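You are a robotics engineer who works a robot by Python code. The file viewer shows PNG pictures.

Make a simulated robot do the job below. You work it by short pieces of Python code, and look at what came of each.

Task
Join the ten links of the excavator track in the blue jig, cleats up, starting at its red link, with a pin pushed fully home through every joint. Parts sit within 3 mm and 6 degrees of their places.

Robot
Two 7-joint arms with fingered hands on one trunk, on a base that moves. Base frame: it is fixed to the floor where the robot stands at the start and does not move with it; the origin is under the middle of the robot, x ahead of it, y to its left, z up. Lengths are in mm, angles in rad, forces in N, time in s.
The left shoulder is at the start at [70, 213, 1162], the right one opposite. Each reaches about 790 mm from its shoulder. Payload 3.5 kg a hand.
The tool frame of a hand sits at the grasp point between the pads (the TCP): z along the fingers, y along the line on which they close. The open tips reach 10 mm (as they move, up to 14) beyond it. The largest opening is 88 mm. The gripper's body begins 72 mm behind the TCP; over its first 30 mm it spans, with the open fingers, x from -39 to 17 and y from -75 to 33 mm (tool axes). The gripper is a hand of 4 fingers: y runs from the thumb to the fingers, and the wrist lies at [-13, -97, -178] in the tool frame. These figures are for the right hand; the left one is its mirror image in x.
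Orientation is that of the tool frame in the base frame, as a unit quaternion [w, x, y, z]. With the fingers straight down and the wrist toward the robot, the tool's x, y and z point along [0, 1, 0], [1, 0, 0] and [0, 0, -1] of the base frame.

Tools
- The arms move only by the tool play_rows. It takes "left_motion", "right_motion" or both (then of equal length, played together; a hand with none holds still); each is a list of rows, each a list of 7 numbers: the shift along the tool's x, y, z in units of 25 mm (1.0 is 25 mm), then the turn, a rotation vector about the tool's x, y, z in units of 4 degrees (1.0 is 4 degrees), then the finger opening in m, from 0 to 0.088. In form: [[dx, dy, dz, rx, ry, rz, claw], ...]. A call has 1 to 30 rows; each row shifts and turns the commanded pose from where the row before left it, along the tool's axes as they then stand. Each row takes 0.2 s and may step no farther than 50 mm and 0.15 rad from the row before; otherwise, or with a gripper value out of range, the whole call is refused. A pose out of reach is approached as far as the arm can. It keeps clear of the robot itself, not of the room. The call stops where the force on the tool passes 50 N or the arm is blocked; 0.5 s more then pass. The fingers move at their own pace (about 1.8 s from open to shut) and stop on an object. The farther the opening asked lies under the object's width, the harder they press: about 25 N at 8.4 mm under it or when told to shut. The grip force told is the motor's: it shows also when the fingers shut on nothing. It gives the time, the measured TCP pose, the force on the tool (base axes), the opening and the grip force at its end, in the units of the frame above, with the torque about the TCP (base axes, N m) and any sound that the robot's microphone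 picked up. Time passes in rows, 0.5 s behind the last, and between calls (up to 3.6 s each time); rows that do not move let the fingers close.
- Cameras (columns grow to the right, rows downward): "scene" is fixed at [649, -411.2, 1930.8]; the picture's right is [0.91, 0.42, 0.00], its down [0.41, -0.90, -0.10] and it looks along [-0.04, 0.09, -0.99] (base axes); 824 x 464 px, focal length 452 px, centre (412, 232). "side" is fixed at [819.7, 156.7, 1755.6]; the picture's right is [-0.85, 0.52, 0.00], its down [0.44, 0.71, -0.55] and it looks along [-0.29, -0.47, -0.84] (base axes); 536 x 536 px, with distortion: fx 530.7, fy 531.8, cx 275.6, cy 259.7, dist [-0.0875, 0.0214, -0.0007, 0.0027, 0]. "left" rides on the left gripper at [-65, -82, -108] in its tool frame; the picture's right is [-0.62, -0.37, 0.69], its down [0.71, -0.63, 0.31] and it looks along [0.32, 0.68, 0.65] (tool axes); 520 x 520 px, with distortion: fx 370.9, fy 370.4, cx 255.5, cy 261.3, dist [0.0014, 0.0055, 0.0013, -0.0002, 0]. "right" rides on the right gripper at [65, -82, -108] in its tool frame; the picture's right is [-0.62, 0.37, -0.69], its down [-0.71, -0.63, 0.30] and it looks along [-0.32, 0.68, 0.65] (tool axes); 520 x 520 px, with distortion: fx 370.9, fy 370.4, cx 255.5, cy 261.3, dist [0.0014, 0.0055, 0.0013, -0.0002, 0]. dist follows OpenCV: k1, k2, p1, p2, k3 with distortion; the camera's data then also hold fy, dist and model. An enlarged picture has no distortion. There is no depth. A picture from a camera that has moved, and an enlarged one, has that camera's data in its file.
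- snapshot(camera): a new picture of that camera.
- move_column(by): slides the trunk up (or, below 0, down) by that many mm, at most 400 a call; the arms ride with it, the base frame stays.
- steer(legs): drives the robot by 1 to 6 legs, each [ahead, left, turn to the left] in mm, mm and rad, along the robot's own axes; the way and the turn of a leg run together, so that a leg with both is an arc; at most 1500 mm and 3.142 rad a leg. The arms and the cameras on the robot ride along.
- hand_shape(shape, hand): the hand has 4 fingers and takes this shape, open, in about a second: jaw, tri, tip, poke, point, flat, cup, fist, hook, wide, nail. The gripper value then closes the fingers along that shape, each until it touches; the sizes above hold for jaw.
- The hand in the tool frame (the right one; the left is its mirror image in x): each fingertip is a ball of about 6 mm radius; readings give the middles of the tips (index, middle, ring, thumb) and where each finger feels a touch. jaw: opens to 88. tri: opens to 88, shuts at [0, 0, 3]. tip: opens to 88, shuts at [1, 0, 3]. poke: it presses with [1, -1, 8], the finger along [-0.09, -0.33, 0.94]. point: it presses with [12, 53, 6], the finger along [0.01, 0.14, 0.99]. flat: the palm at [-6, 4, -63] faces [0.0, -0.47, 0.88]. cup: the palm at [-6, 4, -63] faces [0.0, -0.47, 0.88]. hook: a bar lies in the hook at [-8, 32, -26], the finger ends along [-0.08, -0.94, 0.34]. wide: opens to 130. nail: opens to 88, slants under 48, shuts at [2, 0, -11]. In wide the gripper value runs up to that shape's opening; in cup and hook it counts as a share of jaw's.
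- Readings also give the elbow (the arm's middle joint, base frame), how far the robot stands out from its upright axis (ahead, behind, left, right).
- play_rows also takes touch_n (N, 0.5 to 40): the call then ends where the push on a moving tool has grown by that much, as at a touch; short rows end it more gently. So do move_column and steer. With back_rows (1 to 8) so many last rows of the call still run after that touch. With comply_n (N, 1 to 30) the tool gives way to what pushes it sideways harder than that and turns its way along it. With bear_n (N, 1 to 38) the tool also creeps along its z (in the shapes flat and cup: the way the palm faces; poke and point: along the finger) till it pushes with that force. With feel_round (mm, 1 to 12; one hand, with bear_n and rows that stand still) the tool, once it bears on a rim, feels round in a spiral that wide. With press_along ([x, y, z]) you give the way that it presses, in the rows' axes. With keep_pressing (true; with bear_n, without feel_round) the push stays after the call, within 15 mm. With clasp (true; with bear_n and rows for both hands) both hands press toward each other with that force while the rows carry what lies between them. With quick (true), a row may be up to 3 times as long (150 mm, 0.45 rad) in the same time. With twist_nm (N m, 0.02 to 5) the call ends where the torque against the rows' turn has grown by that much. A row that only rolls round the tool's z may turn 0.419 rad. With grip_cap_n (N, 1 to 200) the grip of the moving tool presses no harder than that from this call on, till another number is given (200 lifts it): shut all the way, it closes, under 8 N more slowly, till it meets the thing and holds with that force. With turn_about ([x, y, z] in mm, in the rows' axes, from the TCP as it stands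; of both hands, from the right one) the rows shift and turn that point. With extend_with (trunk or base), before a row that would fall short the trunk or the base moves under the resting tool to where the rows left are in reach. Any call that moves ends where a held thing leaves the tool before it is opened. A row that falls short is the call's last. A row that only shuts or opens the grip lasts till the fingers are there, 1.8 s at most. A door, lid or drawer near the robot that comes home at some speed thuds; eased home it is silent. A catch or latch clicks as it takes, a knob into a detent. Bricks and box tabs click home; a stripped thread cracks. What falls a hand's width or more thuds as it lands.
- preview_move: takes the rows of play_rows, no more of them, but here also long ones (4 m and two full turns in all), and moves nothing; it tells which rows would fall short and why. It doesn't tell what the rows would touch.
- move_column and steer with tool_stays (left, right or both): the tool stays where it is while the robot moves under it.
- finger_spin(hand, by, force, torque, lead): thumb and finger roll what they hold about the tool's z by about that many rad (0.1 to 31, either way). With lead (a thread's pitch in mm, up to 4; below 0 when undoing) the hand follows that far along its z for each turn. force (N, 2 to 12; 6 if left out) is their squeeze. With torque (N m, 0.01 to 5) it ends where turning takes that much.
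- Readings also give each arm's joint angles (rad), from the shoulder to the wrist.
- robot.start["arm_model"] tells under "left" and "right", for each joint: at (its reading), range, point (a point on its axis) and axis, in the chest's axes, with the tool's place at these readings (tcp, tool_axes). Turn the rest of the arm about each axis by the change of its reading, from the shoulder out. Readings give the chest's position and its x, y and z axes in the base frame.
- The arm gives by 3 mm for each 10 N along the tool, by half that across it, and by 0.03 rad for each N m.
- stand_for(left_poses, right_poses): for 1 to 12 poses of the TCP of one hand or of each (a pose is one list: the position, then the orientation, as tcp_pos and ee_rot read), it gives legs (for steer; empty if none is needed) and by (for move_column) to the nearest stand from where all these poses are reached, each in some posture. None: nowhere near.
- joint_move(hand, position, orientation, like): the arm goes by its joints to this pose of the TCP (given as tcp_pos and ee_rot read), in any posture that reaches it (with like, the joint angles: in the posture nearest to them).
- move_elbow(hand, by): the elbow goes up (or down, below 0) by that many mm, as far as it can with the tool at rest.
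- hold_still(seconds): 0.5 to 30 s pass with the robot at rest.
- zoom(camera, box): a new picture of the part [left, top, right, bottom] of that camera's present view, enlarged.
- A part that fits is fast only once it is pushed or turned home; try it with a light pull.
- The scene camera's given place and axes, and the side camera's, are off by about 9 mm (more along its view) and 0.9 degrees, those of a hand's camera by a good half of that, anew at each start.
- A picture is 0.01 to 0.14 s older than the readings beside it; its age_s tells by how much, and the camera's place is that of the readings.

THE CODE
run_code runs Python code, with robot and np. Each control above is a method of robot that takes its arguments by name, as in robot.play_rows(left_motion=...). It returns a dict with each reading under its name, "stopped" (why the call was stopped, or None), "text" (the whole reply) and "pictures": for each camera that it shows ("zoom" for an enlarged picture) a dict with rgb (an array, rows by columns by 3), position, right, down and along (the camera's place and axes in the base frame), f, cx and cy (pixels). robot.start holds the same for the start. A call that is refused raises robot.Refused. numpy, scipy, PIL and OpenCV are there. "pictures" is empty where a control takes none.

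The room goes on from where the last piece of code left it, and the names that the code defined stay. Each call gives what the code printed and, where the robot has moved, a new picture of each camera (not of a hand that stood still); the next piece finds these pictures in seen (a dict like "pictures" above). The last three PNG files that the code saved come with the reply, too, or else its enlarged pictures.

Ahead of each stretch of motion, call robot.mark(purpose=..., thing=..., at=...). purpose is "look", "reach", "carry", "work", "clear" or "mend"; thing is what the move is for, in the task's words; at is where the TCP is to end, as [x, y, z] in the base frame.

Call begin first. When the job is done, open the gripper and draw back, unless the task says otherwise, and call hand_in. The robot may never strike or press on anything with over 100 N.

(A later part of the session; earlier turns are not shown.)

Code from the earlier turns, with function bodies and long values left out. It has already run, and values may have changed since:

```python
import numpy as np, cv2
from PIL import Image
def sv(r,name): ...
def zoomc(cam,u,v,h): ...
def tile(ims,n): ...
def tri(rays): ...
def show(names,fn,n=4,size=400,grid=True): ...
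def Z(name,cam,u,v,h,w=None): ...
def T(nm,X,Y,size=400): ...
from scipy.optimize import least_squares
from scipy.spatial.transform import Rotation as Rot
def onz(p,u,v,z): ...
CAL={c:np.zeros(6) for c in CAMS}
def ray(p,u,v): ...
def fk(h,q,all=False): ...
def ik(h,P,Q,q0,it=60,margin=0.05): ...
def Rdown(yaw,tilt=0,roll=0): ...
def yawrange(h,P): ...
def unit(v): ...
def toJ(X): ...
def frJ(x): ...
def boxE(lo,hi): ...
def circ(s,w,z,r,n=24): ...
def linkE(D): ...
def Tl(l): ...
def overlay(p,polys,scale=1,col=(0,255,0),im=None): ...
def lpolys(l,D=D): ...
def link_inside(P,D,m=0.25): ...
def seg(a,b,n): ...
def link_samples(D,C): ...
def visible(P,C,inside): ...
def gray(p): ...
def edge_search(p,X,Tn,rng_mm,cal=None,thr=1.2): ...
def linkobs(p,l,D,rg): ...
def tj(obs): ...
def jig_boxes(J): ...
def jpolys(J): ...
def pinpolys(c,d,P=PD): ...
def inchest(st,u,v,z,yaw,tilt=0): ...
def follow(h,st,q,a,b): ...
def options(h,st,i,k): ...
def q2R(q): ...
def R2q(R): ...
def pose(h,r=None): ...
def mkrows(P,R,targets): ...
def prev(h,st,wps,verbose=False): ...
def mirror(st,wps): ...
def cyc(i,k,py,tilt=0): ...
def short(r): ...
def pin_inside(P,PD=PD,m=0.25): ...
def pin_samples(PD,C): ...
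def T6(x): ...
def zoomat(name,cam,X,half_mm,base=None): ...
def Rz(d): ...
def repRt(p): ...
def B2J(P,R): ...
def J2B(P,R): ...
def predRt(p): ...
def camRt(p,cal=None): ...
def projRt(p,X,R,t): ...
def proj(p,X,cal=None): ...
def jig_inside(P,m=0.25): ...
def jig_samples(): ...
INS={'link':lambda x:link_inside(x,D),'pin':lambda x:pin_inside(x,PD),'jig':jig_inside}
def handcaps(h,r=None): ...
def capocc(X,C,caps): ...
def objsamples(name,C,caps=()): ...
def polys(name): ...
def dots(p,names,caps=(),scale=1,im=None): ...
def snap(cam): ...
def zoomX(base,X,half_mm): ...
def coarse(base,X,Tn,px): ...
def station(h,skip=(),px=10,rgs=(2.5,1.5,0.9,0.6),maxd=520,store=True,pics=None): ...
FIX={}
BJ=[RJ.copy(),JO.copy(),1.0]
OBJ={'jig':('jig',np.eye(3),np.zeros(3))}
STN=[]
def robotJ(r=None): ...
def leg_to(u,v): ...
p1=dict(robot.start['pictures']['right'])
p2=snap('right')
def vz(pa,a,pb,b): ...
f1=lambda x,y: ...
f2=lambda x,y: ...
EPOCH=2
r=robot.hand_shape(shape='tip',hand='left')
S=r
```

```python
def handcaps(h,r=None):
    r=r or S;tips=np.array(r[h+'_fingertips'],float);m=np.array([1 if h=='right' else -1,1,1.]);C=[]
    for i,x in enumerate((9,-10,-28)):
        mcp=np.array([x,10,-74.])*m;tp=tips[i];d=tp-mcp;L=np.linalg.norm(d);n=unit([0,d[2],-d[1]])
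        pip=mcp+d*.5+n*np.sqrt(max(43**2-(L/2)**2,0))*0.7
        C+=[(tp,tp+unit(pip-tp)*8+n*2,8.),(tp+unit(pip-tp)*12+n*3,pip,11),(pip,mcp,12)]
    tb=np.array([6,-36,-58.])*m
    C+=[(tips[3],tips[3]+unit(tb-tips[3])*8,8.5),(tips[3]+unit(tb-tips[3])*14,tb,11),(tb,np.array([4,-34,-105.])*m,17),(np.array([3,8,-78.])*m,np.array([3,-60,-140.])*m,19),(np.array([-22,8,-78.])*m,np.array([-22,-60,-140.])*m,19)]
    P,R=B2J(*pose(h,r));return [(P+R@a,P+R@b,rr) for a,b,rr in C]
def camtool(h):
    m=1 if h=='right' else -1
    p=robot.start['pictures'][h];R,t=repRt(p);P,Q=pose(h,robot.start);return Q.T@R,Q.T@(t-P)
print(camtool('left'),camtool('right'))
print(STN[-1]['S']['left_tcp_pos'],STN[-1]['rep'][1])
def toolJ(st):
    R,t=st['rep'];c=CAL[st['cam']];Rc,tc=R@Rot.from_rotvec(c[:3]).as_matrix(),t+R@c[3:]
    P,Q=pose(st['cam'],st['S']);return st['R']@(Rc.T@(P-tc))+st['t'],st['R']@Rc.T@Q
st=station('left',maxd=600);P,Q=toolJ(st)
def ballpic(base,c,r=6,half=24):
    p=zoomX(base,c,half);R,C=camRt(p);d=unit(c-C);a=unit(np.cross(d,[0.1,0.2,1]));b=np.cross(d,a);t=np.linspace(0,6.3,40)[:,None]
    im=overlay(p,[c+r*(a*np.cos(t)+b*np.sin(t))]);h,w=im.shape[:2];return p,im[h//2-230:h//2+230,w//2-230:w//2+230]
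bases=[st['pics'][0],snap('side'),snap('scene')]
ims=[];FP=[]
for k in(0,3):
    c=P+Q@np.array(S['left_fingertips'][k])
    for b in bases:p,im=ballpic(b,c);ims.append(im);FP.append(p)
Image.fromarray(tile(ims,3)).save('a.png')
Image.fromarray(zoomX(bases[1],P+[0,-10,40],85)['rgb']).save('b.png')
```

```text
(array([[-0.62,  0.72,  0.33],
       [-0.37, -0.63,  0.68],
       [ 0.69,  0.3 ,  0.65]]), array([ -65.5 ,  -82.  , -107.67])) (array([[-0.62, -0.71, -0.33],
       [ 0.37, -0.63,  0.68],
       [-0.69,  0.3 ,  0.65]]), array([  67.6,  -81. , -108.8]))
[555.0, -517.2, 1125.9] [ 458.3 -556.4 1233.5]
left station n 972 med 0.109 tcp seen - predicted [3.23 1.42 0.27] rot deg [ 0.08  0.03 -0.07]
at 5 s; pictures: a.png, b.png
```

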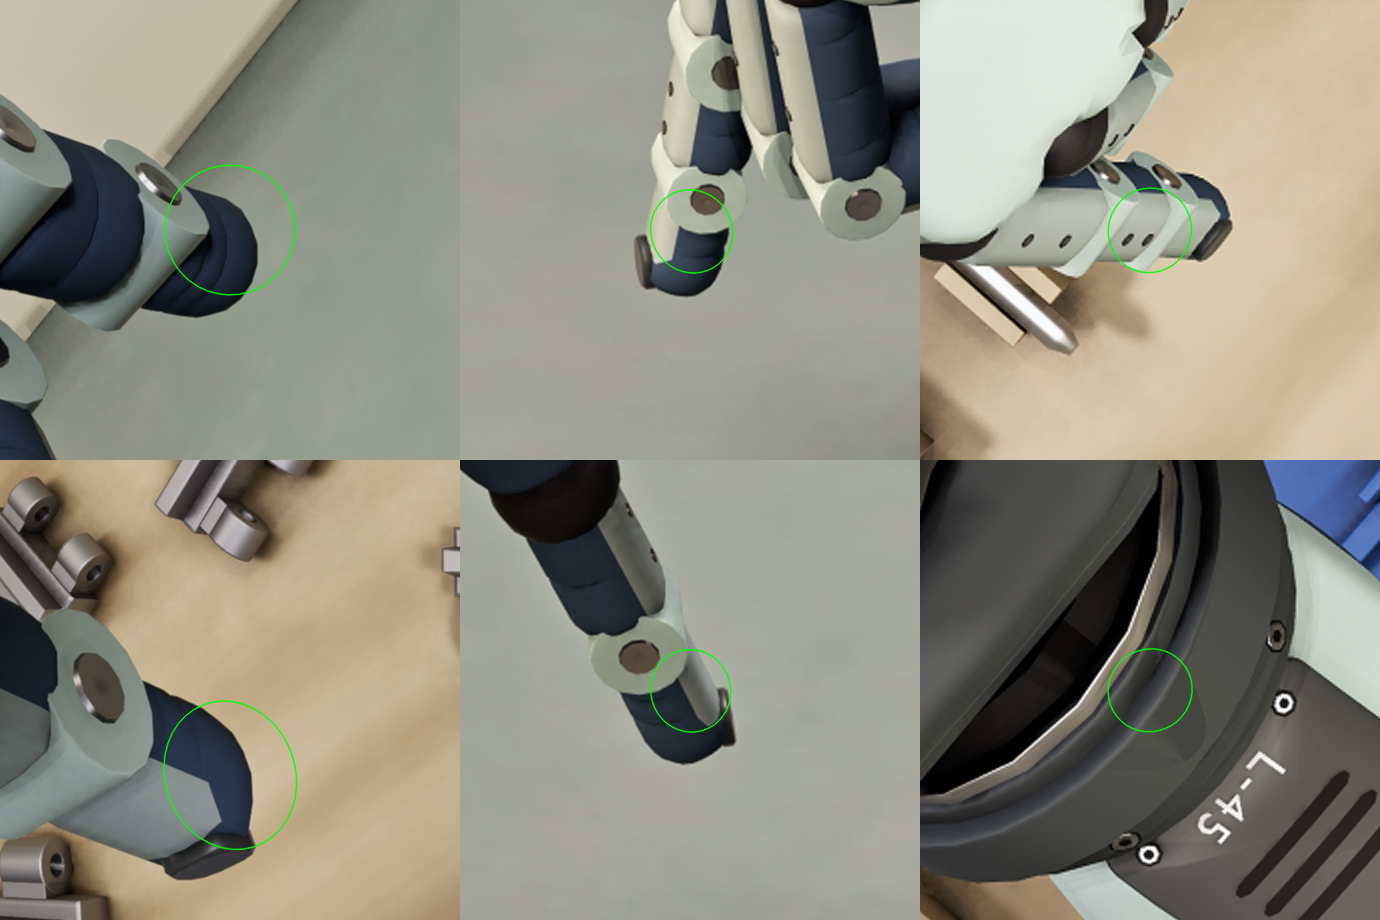

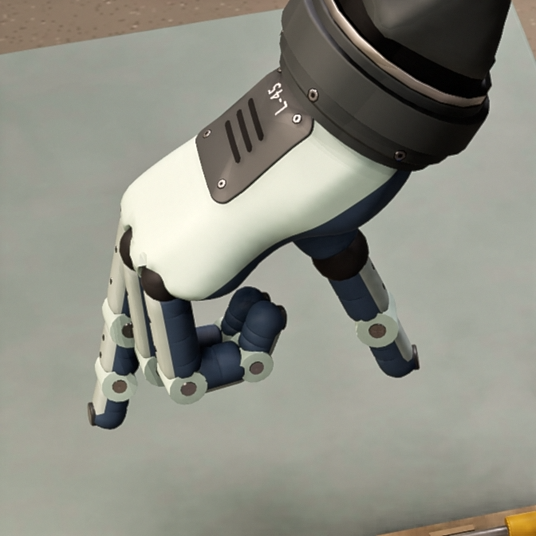

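```python
def cc(p,x,y):
    h,w=p['rgb'].shape[:2];return x%460+w//2-230,y%460+h//2-230
Xi,e1=tri([ray(FP[0],*cc(FP[0],195,256)),ray(FP[1],*cc(FP[1],686,257)),ray(FP[2],*cc(FP[2],1191,217))])
Xt,e2=tri([ray(FP[3],*cc(FP[3],184,797)),ray(FP[4],*cc(FP[4],684,723))])
print(Q.T@(Xi-P),e1,S['left_fingertips'][0]);print(Q.T@(Xt-P),e2,S['left_fingertips'][3])
TIPOBS=[('left',st['R'].T@(Xi-st['t']),np.array(S['left_fingertips'][0]),0.8),('left',st['R'].T@(Xt-st['t']),np.array(S['left_fingertips'][3]),1.0)]
NOM={}
for h in('left','right'):
    m=1 if h=='right' else -1
    ex=np.array([[-0.62,0.37*m,-0.69*m],[-0.714*m,-0.63,0.303],[-0.325*m,0.683,0.654]]).T
    if h=='left':ex=np.array([[-0.6187,-0.369,0.6935],[0.715,-0.6303,0.3025],[0.3255,0.683,0.654]]).T
    else:ex=np.array([[-0.6187,0.369,-0.6935],[-0.715,-0.6303,0.3025],[-0.3255,0.683,0.654]]).T
    a,_,b=np.linalg.svd(ex);NOM[h]=(a@b,np.array([65.*m,-82,-108]))
lib2=r'''
def TC(h,c=None):
    c=CAL[h] if c is None else c;R,t=NOM[h];return R@Rot.from_rotvec(c[:3]).as_matrix(),t+R@c[3:]
def predRt(p):
    if p['cam'] in FIX: return FIX[p['cam']]
    P,Q=B2J(*pose(p['cam'],p.get('S',S)));R,t=TC(p['cam']);return Q@R,P+Q@t/BJ[2]
def toolJ(st):
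    R,t=TC(st['cam']);Q=st['R']@R.T;return st['t']-Q@t/BJ[2],Q
def handeye(verbose=True):
    ep=sorted(set(s['epoch'] for s in STN)|{EPOCH});ep.remove(EPOCH);R0,t0=BJ[0].copy(),BJ[1].copy()
    def un(x):
        return {'left':x[:6]*[1e-3,1e-3,1e-3,1,1,1],'right':x[6:12]*[1e-3,1e-3,1e-3,1,1,1]},R0@Rot.from_rotvec(x[12:15]/1000).as_matrix(),t0+R0@x[15:18],1+x[18]/1000,x[19:].reshape(-1,3)
    def res(x,raw=False):
        cal,Rb,tb,sc,eo=un(x);r=[];out=[]
        for s in STN:
            P,Q=pose(s['cam'],s['S']);P=Rb.T@(P-tb)/sc;Q=Rb.T@Q
            if s['epoch']!=EPOCH:
                o=eo[ep.index(s['epoch'])];Ro=Rot.from_rotvec([0,0,o[2]/1000]).as_matrix();c=np.array([250,-400,0.]);P=Ro@(P-c)+c+[o[0],o[1],0];Q=Ro@Q
            R,t=TC(s['cam'],cal[s['cam']]);Rp,tp=Q@R,P+Q@t/sc
            d=np.r_[Rot.from_matrix(s['R'].T@Rp).as_rotvec()*1000,s['R'].T@(tp-s['t'])]
            if 'W' not in s:
                a=R.T@t/1000;G=np.eye(6);G[3:,:3]=-np.array([[0,-a[2],a[1]],[a[2],0,-a[0]],[-a[1],a[0],0]])
                Cv=np.linalg.inv(s['H'])+G@np.diag([1.3]*3+[.4]*3)**2@G.T;s['W']=np.linalg.cholesky(np.linalg.inv(Cv)).T
            r.append(s['W']@d);Qs=s['R']@R.T;out.append(np.r_[s['t']-Qs@t/sc-P,np.degrees(Rot.from_matrix(Qs@Q.T).as_rotvec())])
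        if raw:return np.array(out)
        for h,Xc,tp,sg in TIPOBS:
            R,t=TC(h,cal[h]);r.append((R@Xc*sc+t-tp)/sg)
        for h in cal:r.append(cal[h]/[.006,.006,.006,3.5,3.5,4])
        r+=[Rb[2,:2]/0.0007,[(sc-1)/0.006],(eo/[ODO,ODO,2*ODO]).ravel()]
        return np.concatenate(r)
    x0=np.r_[CAL['left']*[1e3,1e3,1e3,1,1,1],CAL['right']*[1e3,1e3,1e3,1,1,1],np.zeros(6),(BJ[2]-1)*1000,np.zeros(3*len(ep))]
    s=least_squares(res,x0,loss='soft_l1',f_scale=2);cal,Rb,tb,sc,eo=un(s.x);o=res(s.x,True)
    CAL.update(cal);BJ[:]=[Rb,tb,sc]
    if verbose:
        sd=np.sqrt(np.diag(np.linalg.inv(s.jac.T@s.jac)))
        for h in cal:print(h,'cam in tool',TC(h)[1],'rot',np.degrees(cal[h][:3]))
        print('sd',sd[:19]);print('BJ',tb,np.degrees(Rot.from_matrix(Rb).as_euler('ZYX')),'scale %.4f'%sc,'epochs',eo.ravel());print(o[-verbose:] if verbose>1 else o)
'''
open('lib2.txt','w').write(lib2);exec(lib2);ODO=1.0
handeye()
```

```text
[ 5.43 51.25  2.04] [0.22, 0.76, 0.88] [0.3, 48.9, 1.6]
[  5.59 -48.74   1.27] [0.7, 0.7] [-0.5, -50.4, 0.5]
left cam in tool [ -71.35  -80.94 -105.94] rot [-0.05 -0.23 -0.17]
right cam in tool [  67.55  -83.95 -109.45] rot [-0.26  0.04  0.27]
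sd [1.75 1.27 1.69 0.66 0.68 0.69 2.1  1.57 2.02 1.06 1.1  1.19 0.68 0.61 2.3  1.21 1.13 0.92 2.55]
BJ [ 543.7  -112.78  891.47] [-106.87   -0.     -0.  ] scale 0.9903 epochs [-0.23 -0.59  0.26 -0.3  -0.54  0.18]
[[-0.03 -0.19 -0.28  0.16  0.05  0.  ]
 [-0.03 -0.03  0.01 -0.    0.   -0.02]
 [-0.07 -0.01  0.31 -0.06  0.03 -0.  ]
 [-0.06  1.43 -0.76 -0.16 -0.    0.  ]
 [-0.08 -0.28  0.44 -0.04 -0.04  0.02]]
at 5 s; pictures: none, as the robot has not moved
```

```python
P,Q=toolJ(STN[-1]);pz=zoomX(bases[1],P+[0,-10,40],85)
for nm,(x,y),xp in [('ringPIP',(188,388),33),('ringDIP',(258,368),31),('idxDIP',(119,387),7),('thumbIP',(377,330),7)]:
    o,d=ray(pz,x,y);o=Q.T@(o-P);d=Q.T@d;print(nm,o+d*(xp-o[0])/d[0])
lib3=r'''
def RJt(yaw,tilt=0,roll=0): return Rdown(yaw+90,tilt,roll)   # yaw 0: tool y along +v
def yawJ(Q): return np.degrees(np.arctan2(-Q[0,1],Q[1,1]))
def smooth_path(wps,vmax=42.,wmax=8.0,blend=25.,ease=2.0,vend=None):
    """wps: [u,v,z,yaw,tilt,open]; corners rounded; returns the poses of the rows"""
    W=np.array(wps,float);pts=[W[0]]
    for i in range(1,len(W)-1):
        a,b,c=W[i-1],W[i],W[i+1]
        la=max(np.linalg.norm((b-a)[:3]),1e-6);lc=max(np.linalg.norm((c-b)[:3]),1e-6)
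        p0=b+(a-b)*min(blend/la,.5);p1=b+(c-b)*min(blend/lc,.5)
        for t in np.linspace(0,1,12):pts.append((1-t)**2*p0+2*t*(1-t)*b+t*t*p1)
    pts.append(W[-1]);pts=np.array(pts);d=np.diff(pts,axis=0)
    c=np.r_[0,np.cumsum(np.maximum(np.maximum(np.linalg.norm(d[:,:3],axis=1)/vmax,np.hypot(d[:,3],d[:,4])/wmax),1e-6))]
    n=int(np.ceil(c[-1]+ease))
    while True:
        k=np.arange(n)+.5;w=np.minimum(1,np.minimum(k/ease,(n-k)/ease)) if ease else np.ones(n)
        if c[-1]/w.sum()*w.max()<=1.0001:break
        n+=1
    s_=np.cumsum(w)/w.sum()*c[-1]
    return np.array([np.interp(s_,c,pts[:,j]) for j in range(6)]).T
CMD={}
def sync(h,op=None):
    P,Q=B2J(*pose(h));y=yawJ(Q)
    if h in CMD:y=CMD[h]['w'][3]+((y-CMD[h]['w'][3]+180)%360-180)
    CMD[h]=dict(w=np.r_[P,y,0,op if op is not None else CMD[h]['w'][5]],B=pose(h))
def rows_for(h,path):
    tg=[(*J2B(w[:3],RJt(w[3],w[4])),w[5]) for w in path];return mkrows(*CMD[h]['B'],tg),tg
def report(h,r):
    P,Q=B2J(*pose(h,r));w=CMD[h]['w']
    print('t %.1f'%r['time_s'],h,'stop:',r['stopped'],'| J',P,'yaw %.1f'%yawJ(Q),'| err',P-w[:3],np.degrees(Rot.from_matrix(Q@RJt(w[3],w[4]).T).as_rotvec()),'| F',BJ[0].T@np.array(r[h+'_ft_force']),'| open',r[h+'_gripper_width'],'grip',r[h+'_finger_force'])
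    known=('time_s','left_','right_','trunk travel','robot x','stands out','chest ')
    for l in r['text'].split('\n'):
        if not l.startswith(known) or 'touch' in l or 'feel' in l:print('   >>',l)
def play(h,path,**kw):
    global S
    path=np.atleast_2d(np.array(path,float))
    for i in range(0,len(path),30):
        rows,tg=rows_for(h,path[i:i+30]);r=robot.play_rows(**{h+'_motion':rows},**kw);S=r
        CMD[h]=dict(w=path[i:i+30][-1].copy(),B=tg[-1][:2]);report(h,r)
        if r['stopped']:
            sync(h);break
    return r
def go(h,wps,vmax=42.,wmax=8.,blend=25.,ease=2.,**kw):
    return play(h,smooth_path([CMD[h]['w']]+list(wps),vmax,wmax,blend,ease),**kw)
def check(h,wps):
    tg=[];last=CMD[h]['w']
    for w in wps:
        w=np.array(w,float);n=int(abs(w[3]-last[3])//60)+1
        for t in np.linspace(0,1,n+1)[1:]:
            x=last+(w-last)*t;tg.append((*J2B(x[:3],RJt(x[3],x[4])),x[5]))
        last=w
    return robot.preview_move(**{h+'_motion':mkrows(*CMD[h]['B'],tg)})['text'].split('\n')[0]
def mark(purpose,thing,w): robot.mark(purpose=purpose,thing=thing,at=[round(float(x),1) for x in J2B(w[:3],np.eye(3))[0]])
def lyaw(n): R=OBJ[n][1];return np.degrees(np.arctan2(R[1,0],R[0,0]))
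def clearance(X,skip=()):
    best=(99,None);rr=np.arange(4,30,1.);dirs=np.array([[np.cos(a)*np.cos(b),np.sin(a)*np.cos(b),np.sin(b)] for a in np.linspace(0,6.28,24) for b in(-1.2,-.8,-.4,0,.4)])
    for n,(ty,R,t) in OBJ.items():
        if n in skip:continue
        k=INS[ty]((X+dirs[None]*rr[:,None,None]-t)@R).any(1)
        if k.any() and rr[k][0]<best[0]:best=(rr[k][0],n)
    return best
'''
open('lib3.txt','w').write(lib3);exec(lib3)
sync('left',88);sync('right',88);print(CMD['left']['w'],CMD['right']['w'])
for i in range(10):
    n='L%d'%i;_,R,t=OBJ[n];print(n,t,'yaw %.1f'%lyaw(n),[clearance(t+R@[0,g*39,12],[n]) for g in(-1,1)])
t=OBJ['L6'][2];y=lyaw('L6')
print(check('left',[[t[0],t[1],40,y,0,66],[t[0],t[1],-5,y,0,66],[t[0],t[1],50,y,0,66],[61,29,60,0,0,66],[61,29,15,0,0,66],[-46,0,60,-90,0,30],[-46,0,0,-90,0,30],[43,-50,30,-90,0,30],[43,-50,12,-90,0,30],[43,-5,12,-90,0,30]]))
```

```text
ringPIP [ 33.    24.76 -26.82]
ringDIP [ 31.     1.3  -28.03]
idxDIP [ 7.   45.89 -9.69]
thumbIP [  7.   -41.99 -14.  ]
[387.43 129.42 236.92  -0.12   0.    88.  ] [725.29 -87.54 307.77  -0.12   0.    88.  ]
L0 [-108.05  237.29  -22.17] yaw -1.0 [(99, None), (99, None)]
L1 [-34.57 254.45 -22.17] yaw -140.1 [(99, None), (99, None)]
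L2 [ 35.47 126.52 -22.17] yaw 106.5 [(99, None), (99, None)]
L3 [141.86 144.24 -22.17] yaw -116.7 [(99, None), (99, None)]
L4 [ 69.86 235.33 -22.17] yaw -158.1 [(99, None), (99, None)]
L5 [198.82 239.49 -22.17] yaw 17.1 [(99, None), (99, None)]
L6 [291.26 222.88 -22.17] yaw -73.4 [(99, None), (np.float64(15.0), 'L8')]
L7 [357.27 134.94 -22.17] yaw -129.6 [(99, None), (99, None)]
L8 [366.46 223.42 -22.17] yaw 69.7 [(99, None), (np.float64(17.0), 'L6')]
L9 [488.58 283.09 -22.17] yaw 153.3 [(99, None), (99, None)]
every row is in reach
at 5 s; pictures: scene, side, 261_zoom.png
```

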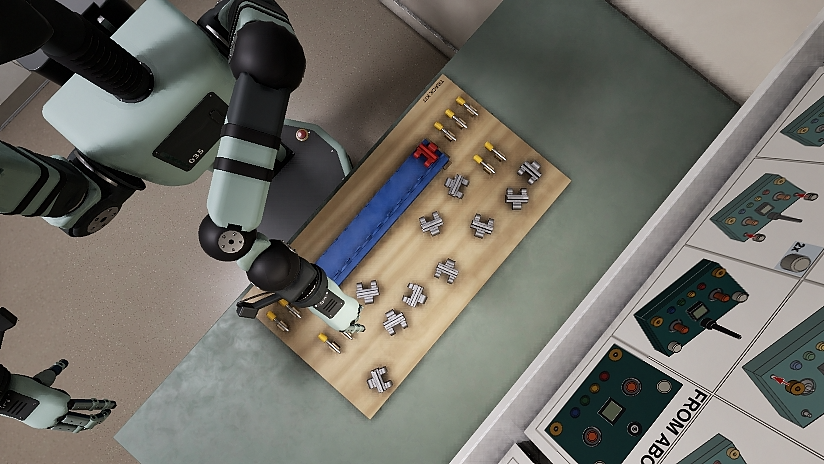

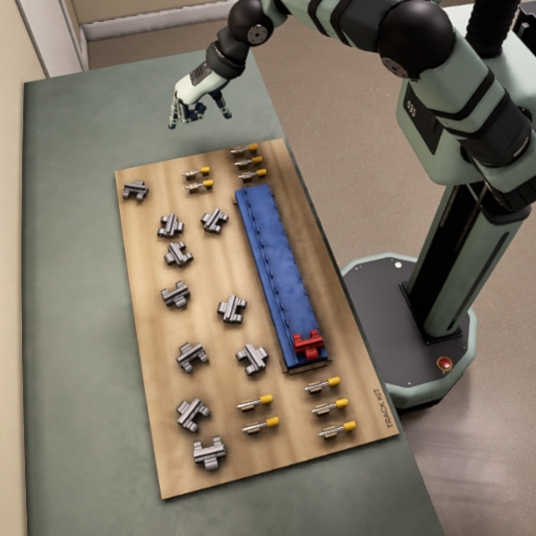

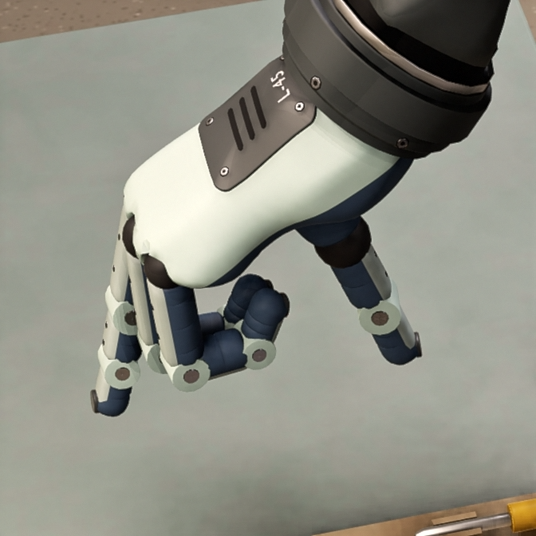

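```python
t=OBJ['L6'][2];y=lyaw('L6')
mark('reach','track link 1',[t[0],t[1],-5])
r=go('left',[[t[0],t[1],75,y,0,66],[t[0],t[1],32,y,0,66]])
print(r['left_fingertips'],r['left_joint angles'],r['chest position'])
st=station('left');handeye(3)
Image.fromarray(dots(st['pics'][0],OBJ,handcaps('left'),2)).save('a.png')
```

```text
t 9.0 left stop: None | J [291.01 222.18  32.74] yaw -73.5 | err [-0.25 -0.71  0.74] [ 0.18 -0.18 -0.12] | F [ 0.33 -0.74  0.3 ] | open 66.1 grip 0.0
   >> left joints allow a turn about the tool's z of: [0.524, -1.92]
[[0.5, 38.9, 2.9], [7.2, -3.0, -39.3], [20.9, -5.6, -46.1], [0.1, -39.8, 2.2]] [1.862, 0.173, 0.719, 1.047, 0.145, -0.679, -1.381] [75.1, -301.1, 1162.5]
left station n 825 med 0.093 tcp seen - predicted [ 0.64 -0.41 -0.61] rot deg [ 0.01 -0.02  0.11]
left cam in tool [ -71.3   -80.38 -105.79] rot [-0.07 -0.25 -0.19]
right cam in tool [  67.67  -83.05 -109.29] rot [-0.24  0.04  0.26]
sd [1.58 1.08 1.57 0.55 0.49 0.58 2.01 1.53 1.96 0.99 0.91 1.07 0.61 0.55 2.12 0.82 0.94 0.76 1.69]
BJ [ 544.31 -113.25  891.83] [-106.87    0.      0.01] scale 0.9891 epochs [ 0.03 -0.47 -0.22 -0.47 -0.43 -0.03]
[[-0.17  1.49 -0.67 -0.17 -0.01 -0.03]
 [-0.2  -0.22  0.53 -0.05 -0.04 -0.01]
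 [ 0.16 -0.11 -0.27  0.01 -0.    0.08]]
at 9 s; pictures: scene, left, side, a.png
```

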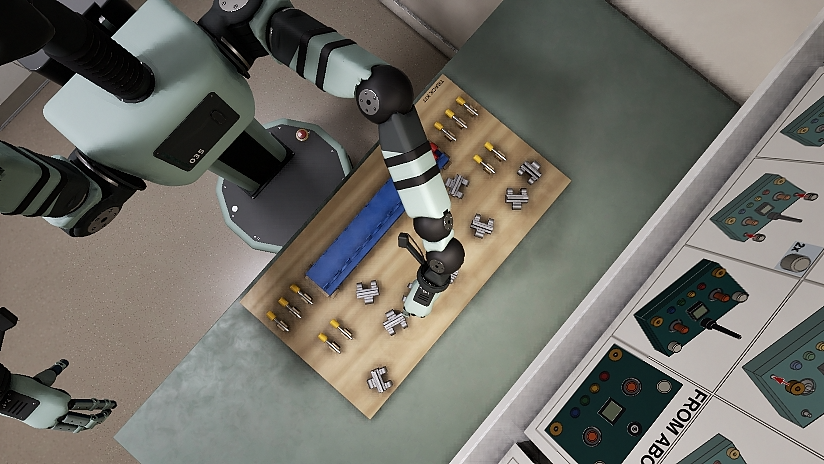

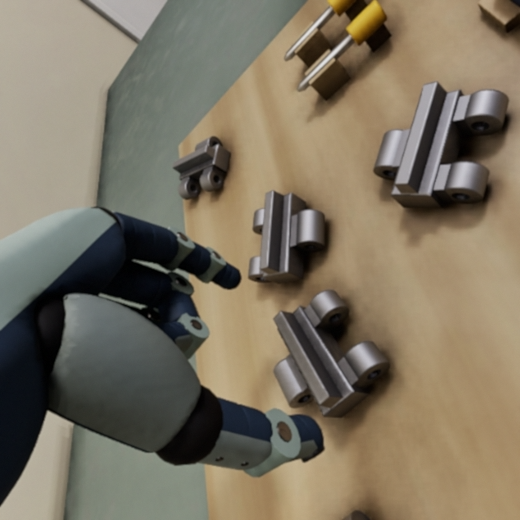

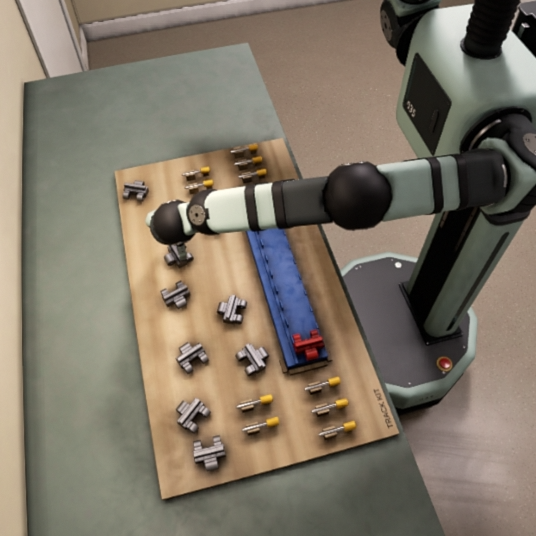

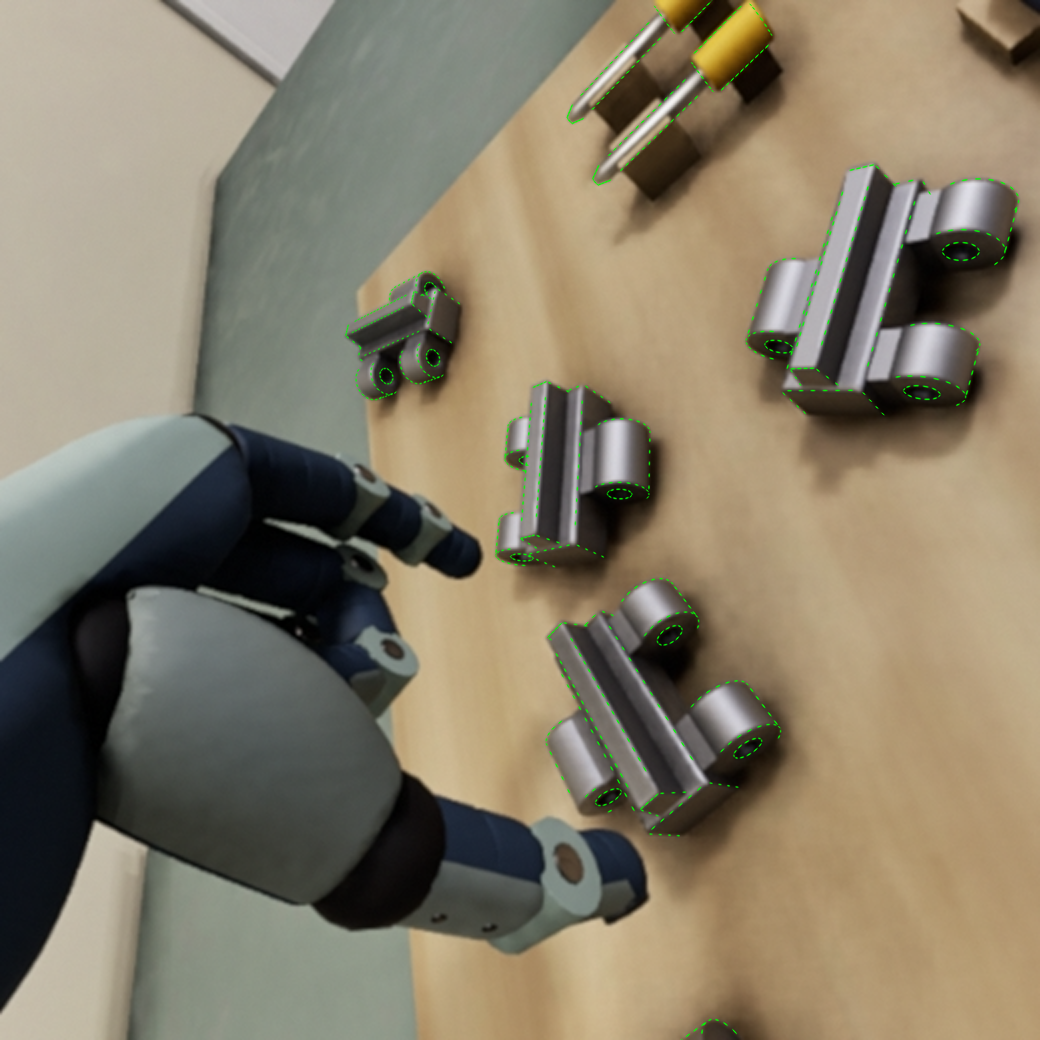

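```python
def anchor(h,st):
    P,Q=toolJ(st);w=CMD[h]['w'];y=w[3]+((yawJ(Q)-w[3]+180)%360-180)
    print('   seen - commanded',P-w[:3],np.degrees(Rot.from_matrix(Q@RJt(w[3],w[4]).T).as_rotvec()))
    CMD[h]=dict(w=np.r_[P,y,w[4],w[5]],B=J2B(P,Q))
anchor('left',st)
GZ=15.4
r=go('left',[[t[0],t[1],t[2]+GZ,y,0,62]],vmax=14,ease=1.5)
print(r['left_fingertips'])
st=station('left');P,Q=toolJ(st);print('link in tool',Q.T@(t-P))
```

```text
seen - commanded [-0.05 -1.28  0.13] [ 0.18 -0.19 -0.04]
t 10.3 left stop: None | J [290.02 222.67  -7.03] yaw -73.5 | err [-1.24 -0.22 -0.26] [-0.51  0.09 -0.12] | F [-0.95  0.03 -0.3 ] | open 63.4 grip 0.0
   >> left joints allow a turn about the tool's z of: [0.349, -1.92]
[[-0.1, 37.3, 2.7], [7.2, -3.0, -39.3], [20.9, -5.6, -46.1], [0.2, -37.4, 1.6]]
left station n 655 med 0.112 tcp seen - predicted [-0.31 -0.15  0.69] rot deg [0.22 0.12 0.07]
link in tool [-0.03  1.67 15.82]
at 10 s; pictures: scene, left, side, 278_zoom.png, 279_zoom.png, 280_zoom.png
```

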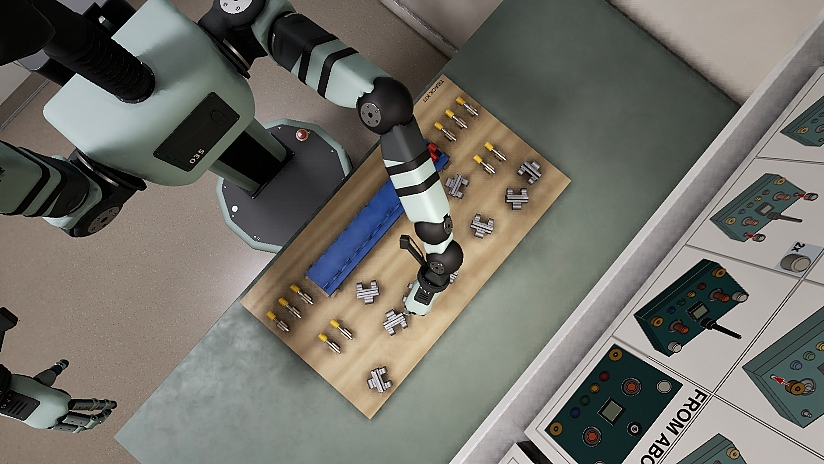

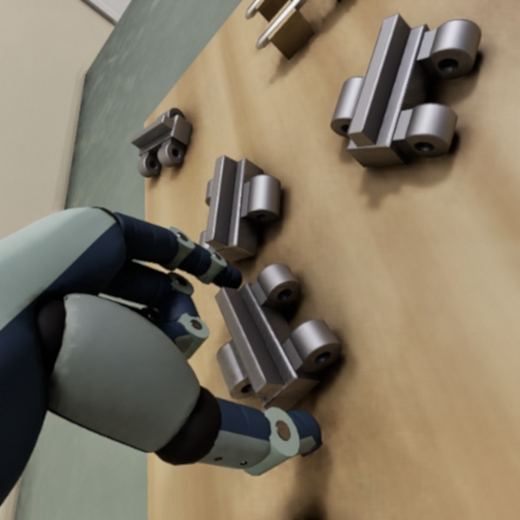

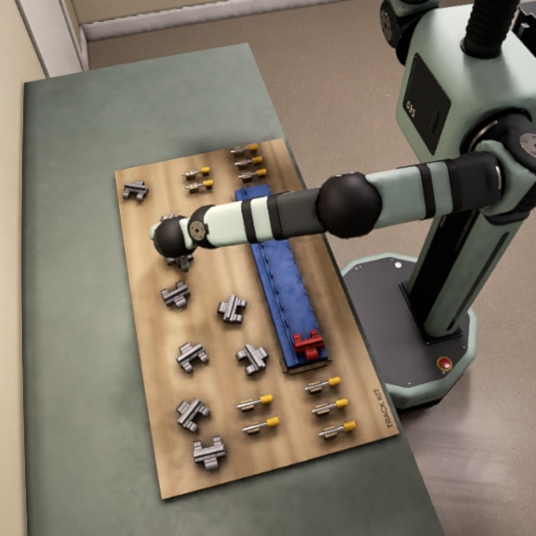

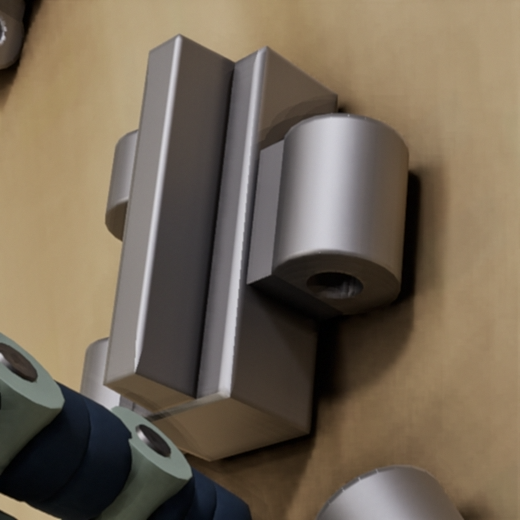

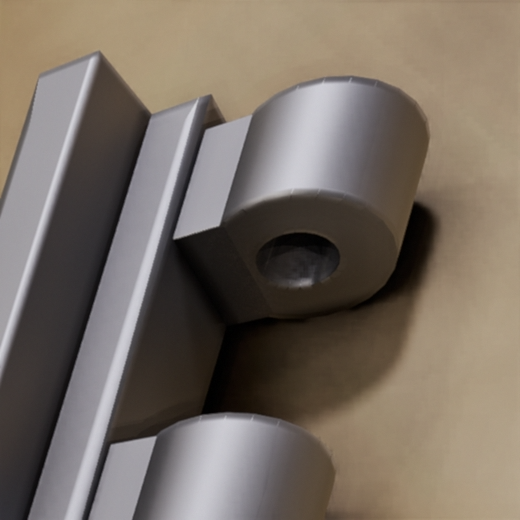

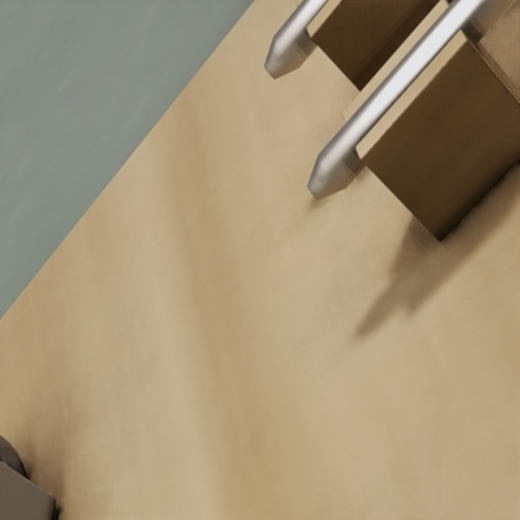

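```python
lib4=r'''
def fitobj(name,bases,rgs=(2.5,1.5,0.9,0.6,0.5),prior=(3,3,3,6,6,6),half=None,px=0,show=None,pics=None):
    """6-dof pose of one part from its edges; prior: sd in mm and degrees, in the part's axes"""
    ty,R0,t0=OBJ[name];caps=handcaps('left')+handcaps('right');R,t=R0,t0
    cen=t+R@(np.array([0,0,12.]) if ty=='link' else np.array([11.,0,0]))
    zs=pics or [z for z in(zoomX(b,cen,half or 42) for b in bases) if z is not None]
    for rg in rgs:
        OBJ[name]=(ty,R,t);ob=[]
        for p in zs:
            P,Tn=objsamples(name,camRt(p)[1],caps)
            if len(P)<3:continue
            e,nn,ok,pm=edge_search(p,P@R.T+t,Tn@R.T,rg,thr=0.8);ob.append((p,P[ok],e[ok],nn[ok],pm))
        def res(x):
            R2=R@Rot.from_rotvec(np.radians(x[3:])).as_matrix();t2=t+R@x[:3]
            return np.concatenate([((proj(p,Pk@R2.T+t2)-e)*nn).sum(1)/pm/(0.25*rg) for p,Pk,e,nn,pm in ob]+[np.r_[R0.T@(t2-t0),np.degrees(Rot.from_matrix(R0.T@R2).as_rotvec())]/np.array(prior)*2])
        s=least_squares(res,np.zeros(6),loss='cauchy');R,t=R@Rot.from_rotvec(np.radians(s.x[3:])).as_matrix(),t+R@s.x[:3]
    OBJ[name]=(ty,R,t);sd=np.sqrt(np.diag(np.linalg.inv(s.jac.T@s.jac/4)))
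    print(name,'at',t,'yaw,pitch,roll',np.degrees(Rot.from_matrix(R).as_euler('ZYX')),'n',[len(o[1]) for o in ob],'med %.2f'%(np.median(np.abs(s.fun))*.25*rg),'sd',sd)
    if show:
        ims=[]
        for p in zs:
            im=dots(p,[name],caps,1.4);h,w=im.shape[:2];ims.append(im[h//2-320:h//2+320,w//2-320:w//2+320])
        Image.fromarray(np.hstack(ims)).save(show)
    return zs
HELD={}
def carry_obj(h,P=None,Q=None):
    if h in HELD:
        n,Rr,tr=HELD[h]
        if P is None:P,Q=B2J(*pose(h))
        OBJ[n]=(OBJ[n][0],Q@Rr,P+Q@tr)
def set_held(h,n,P,Q):
    HELD[h]=(n,Q.T@OBJ[n][1],Q.T@(OBJ[n][2]-P));Rn=np.array([[0,0,0]]*3)
    print('   in tool',HELD[h][2])
def look(h,show='a.png',extra=(),skip=(),**kw):
    carry_obj(h);sk=list(skip)+([HELD[h][0]] if h in HELD else [])
    st=station(h,skip=sk);anchor(h,st);P,Q=toolJ(st)
    if h in HELD:
        carry_obj(h,P,Q);n=HELD[h][0];fitobj(n,[st['pics'][0]]+[snap(c) for c in extra],show=show,**kw);set_held(h,n,P,Q)
    elif show: Image.fromarray(dots(st['pics'][0],OBJ,handcaps(h),1.5)).save(show)
    return st
def grip(h,op,n=1,**kw):
    w=CMD[h]['w'].copy();w[5]=op;return play(h,[w]*n,**kw)
'''
open('lib4.txt','w').write(lib4);exec(lib4)
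anchor('left',st);set_held('left','L6',*toolJ(st))
r=grip('left',41);print(r['left_fingertips'])
st=look('left')
```

```text
seen - commanded [-1.55 -0.37  0.43] [-0.3   0.2  -0.05]
   in tool [-0.03  1.67 15.82]
t 11.0 left stop: None | J [290.4  222.46  -6.83] yaw -73.4 | err [ 0.69 -0.06 -0.49] [-0.16 -0.29  0.04] | F [0.07 0.12 0.3 ] | open 50.8 grip 0.1
   >> left_touch: [[-0.3, 24.8, 2.8], -, -, -]
   >> left joints allow a turn about the tool's z of: [0.349, -1.92]
[[-0.3, 29.8, 3.5], [7.2, -3.0, -39.3], [20.9, -5.6, -46.1], [-0.3, -33.1, 2.2]]
left station n 519 med 0.099 tcp seen - predicted [-0.33 -0.29  0.56] rot deg [ 0.14  0.1  -0.04]
   seen - commanded [ 0.36 -0.34  0.07] [-0.02 -0.19  0.  ]
L6 at [289.68 222.63 -20.43] yaw,pitch,roll [-72.73   3.51  -0.92] n [135] med 0.08 sd [0.19 0.36 0.34 0.5  0.44 0.21]
   in tool [ 0.57 -0.29 14.16]
at 11 s; pictures: scene, left, side, a.png
```

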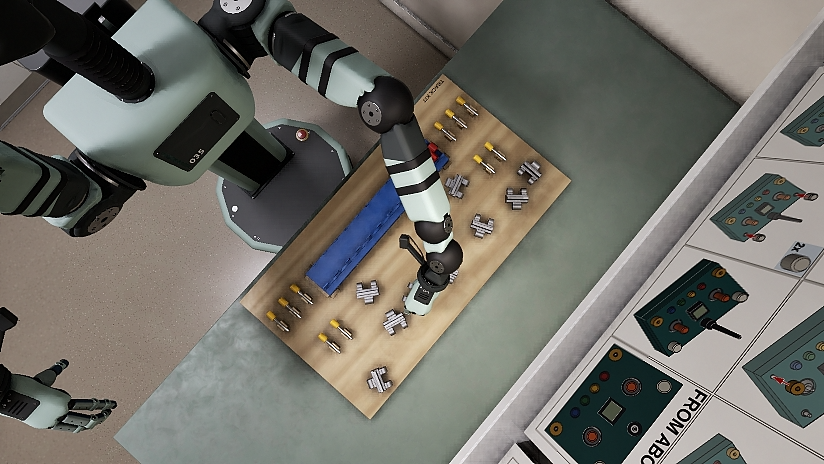

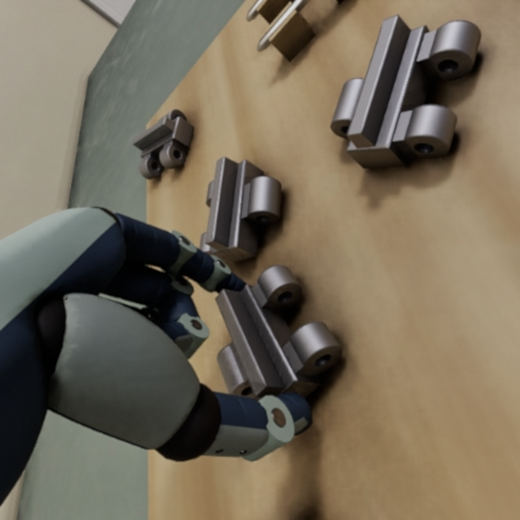

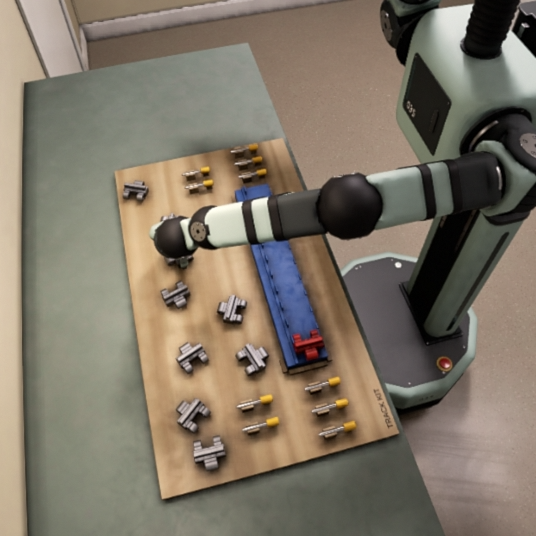

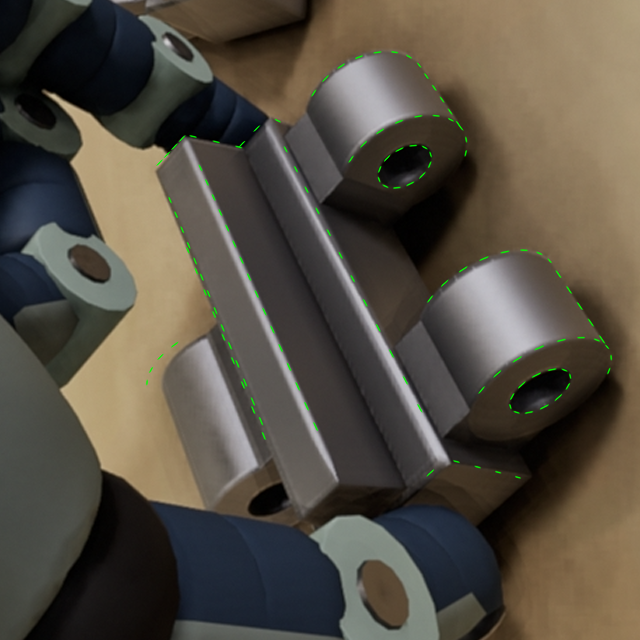

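```python
r=robot.snapshot(camera='left');print(r['text'])
def handcaps(h,r=None):
    r=r or S;tips=np.array(r[h+'_fingertips'],float);m=np.array([1 if h=='right' else -1,1,1.]);C=[]
    for i,x in enumerate((9,-10,-28)):
        mcp=np.array([x,10,-74.])*m;tp=tips[i];d=tp-mcp;L=np.linalg.norm(d);n=unit([0,d[2],-d[1]])
        if tp[2]<-20:
            a=np.array([tp[0],25,-27]);b=np.array([tp[0],1,-28]);C+=[(mcp,a,9),(a,b,8.5),(b,tp,7)];continue
        pip=mcp+d*.5+n*np.sqrt(max(42**2-(L/2)**2,0))*0.7
        C+=[(tp,tp+unit(pip-tp)*8,6.5),(tp+unit(pip-tp)*12+n*1.5,pip,8.5),(pip,mcp,10)]
    tp=tips[3];tb=np.array([2,-30+0.25*(tp[1]+33),-45.])*m;ip=tp+unit(tb-tp)*15+[0,-1.5,0]
    C+=[(tp,ip,6.6),(ip,ip+[0,0,-1],8.6),(ip,tb,7.8),(tb+[0,0,-12],np.array([4,-34,-100.])*m,13.5),(np.array([3,8,-78.])*m,np.array([3,-60,-140.])*m,15),(np.array([-22,8,-78.])*m,np.array([-22,-60,-140.])*m,15)]
    P,R=B2J(*pose(h,r));return [(P+R@a,P+R@b,rr) for a,b,rr in C]
def maskpic(h):
    b=snap(h);g=np.mgrid[0:520:2,0:520:2].reshape(2,-1).T;R,C=camRt(b)
    X=C+np.c_[(g[:,1]-b['cx'])/b['f'],(g[:,0]-b['cy'])/b['f'],np.ones(len(g))]@R.T*300
    m=capocc(X,C,handcaps(h)).reshape(260,260).astype(np.uint8);im=cv2.resize(b['rgb'],(1040,1040))
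    cs_,_=cv2.findContours(cv2.resize(m,(1040,1040)),cv2.RETR_LIST,cv2.CHAIN_APPROX_NONE);cv2.drawContours(im,cs_,-1,(255,0,255),1);return im
Image.fromarray(maskpic('left')).save('b.png')
OBJ['L6']=('link',Rz(-73.4),np.array([289.8,222.5,-22.2]))
zs=fitobj('L6',[st['pics'][0]],rgs=(3,2.5,2,1.5,0.9,0.6,0.5),show='a.png')
```

```text
taken
L6 at [289.07 221.81 -19.99] yaw,pitch,roll [-72.59   2.09  -1.33] n [150] med 0.10 sd [0.19 0.31 0.28 0.37 0.48 0.23]
at 11 s; pictures: b.png, a.png
```

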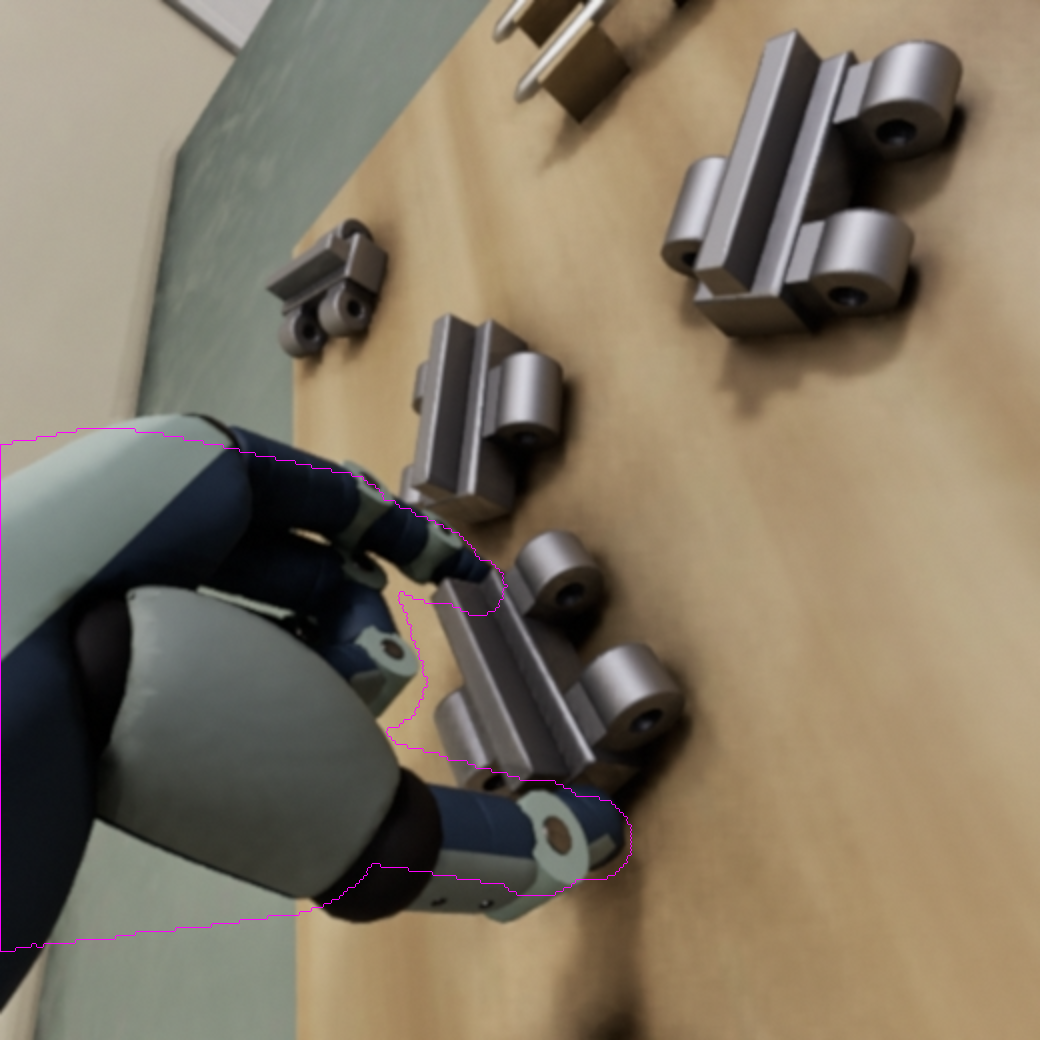

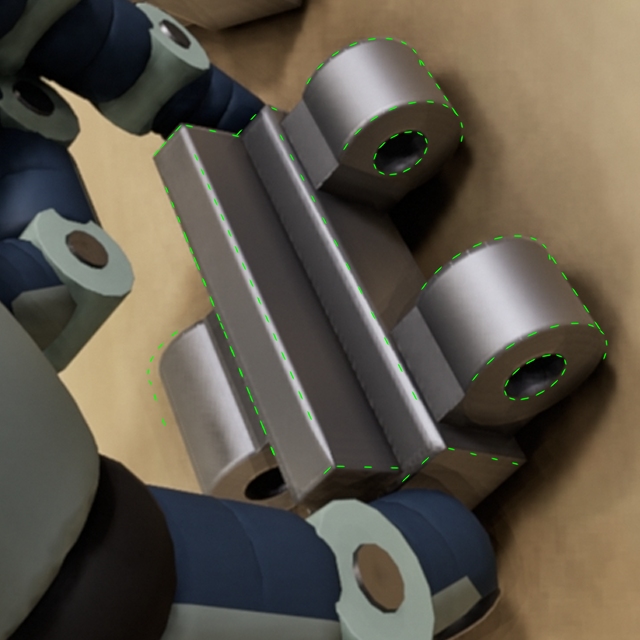

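```python
OBJ['L6']=('link',Rz(-73.4),np.array([289.8,222.5,-22.17]))
zs=fitobj('L6',[st['pics'][0]],rgs=(2,1.5,0.9,0.6,0.5),prior=(3,3,.01,.01,.01,3),half=36)
ims=[dots(zs[0],['L6'],handcaps('left'),1.7)]
p=zoomX(st['pics'][0],OBJ['L7'][2]+[0,0,12],36);ims.append(dots(p,['L7'],(),1.7))
Image.fromarray(np.hstack(ims)).save('a.png')
```

```text
L6 at [290.54 222.55 -22.17] yaw,pitch,roll [-73.3   0.   -0. ] n [151] med 0.12 sd [0.06 0.08 0.01 0.01 0.01 0.18]
at 11 s; pictures: a.png
```

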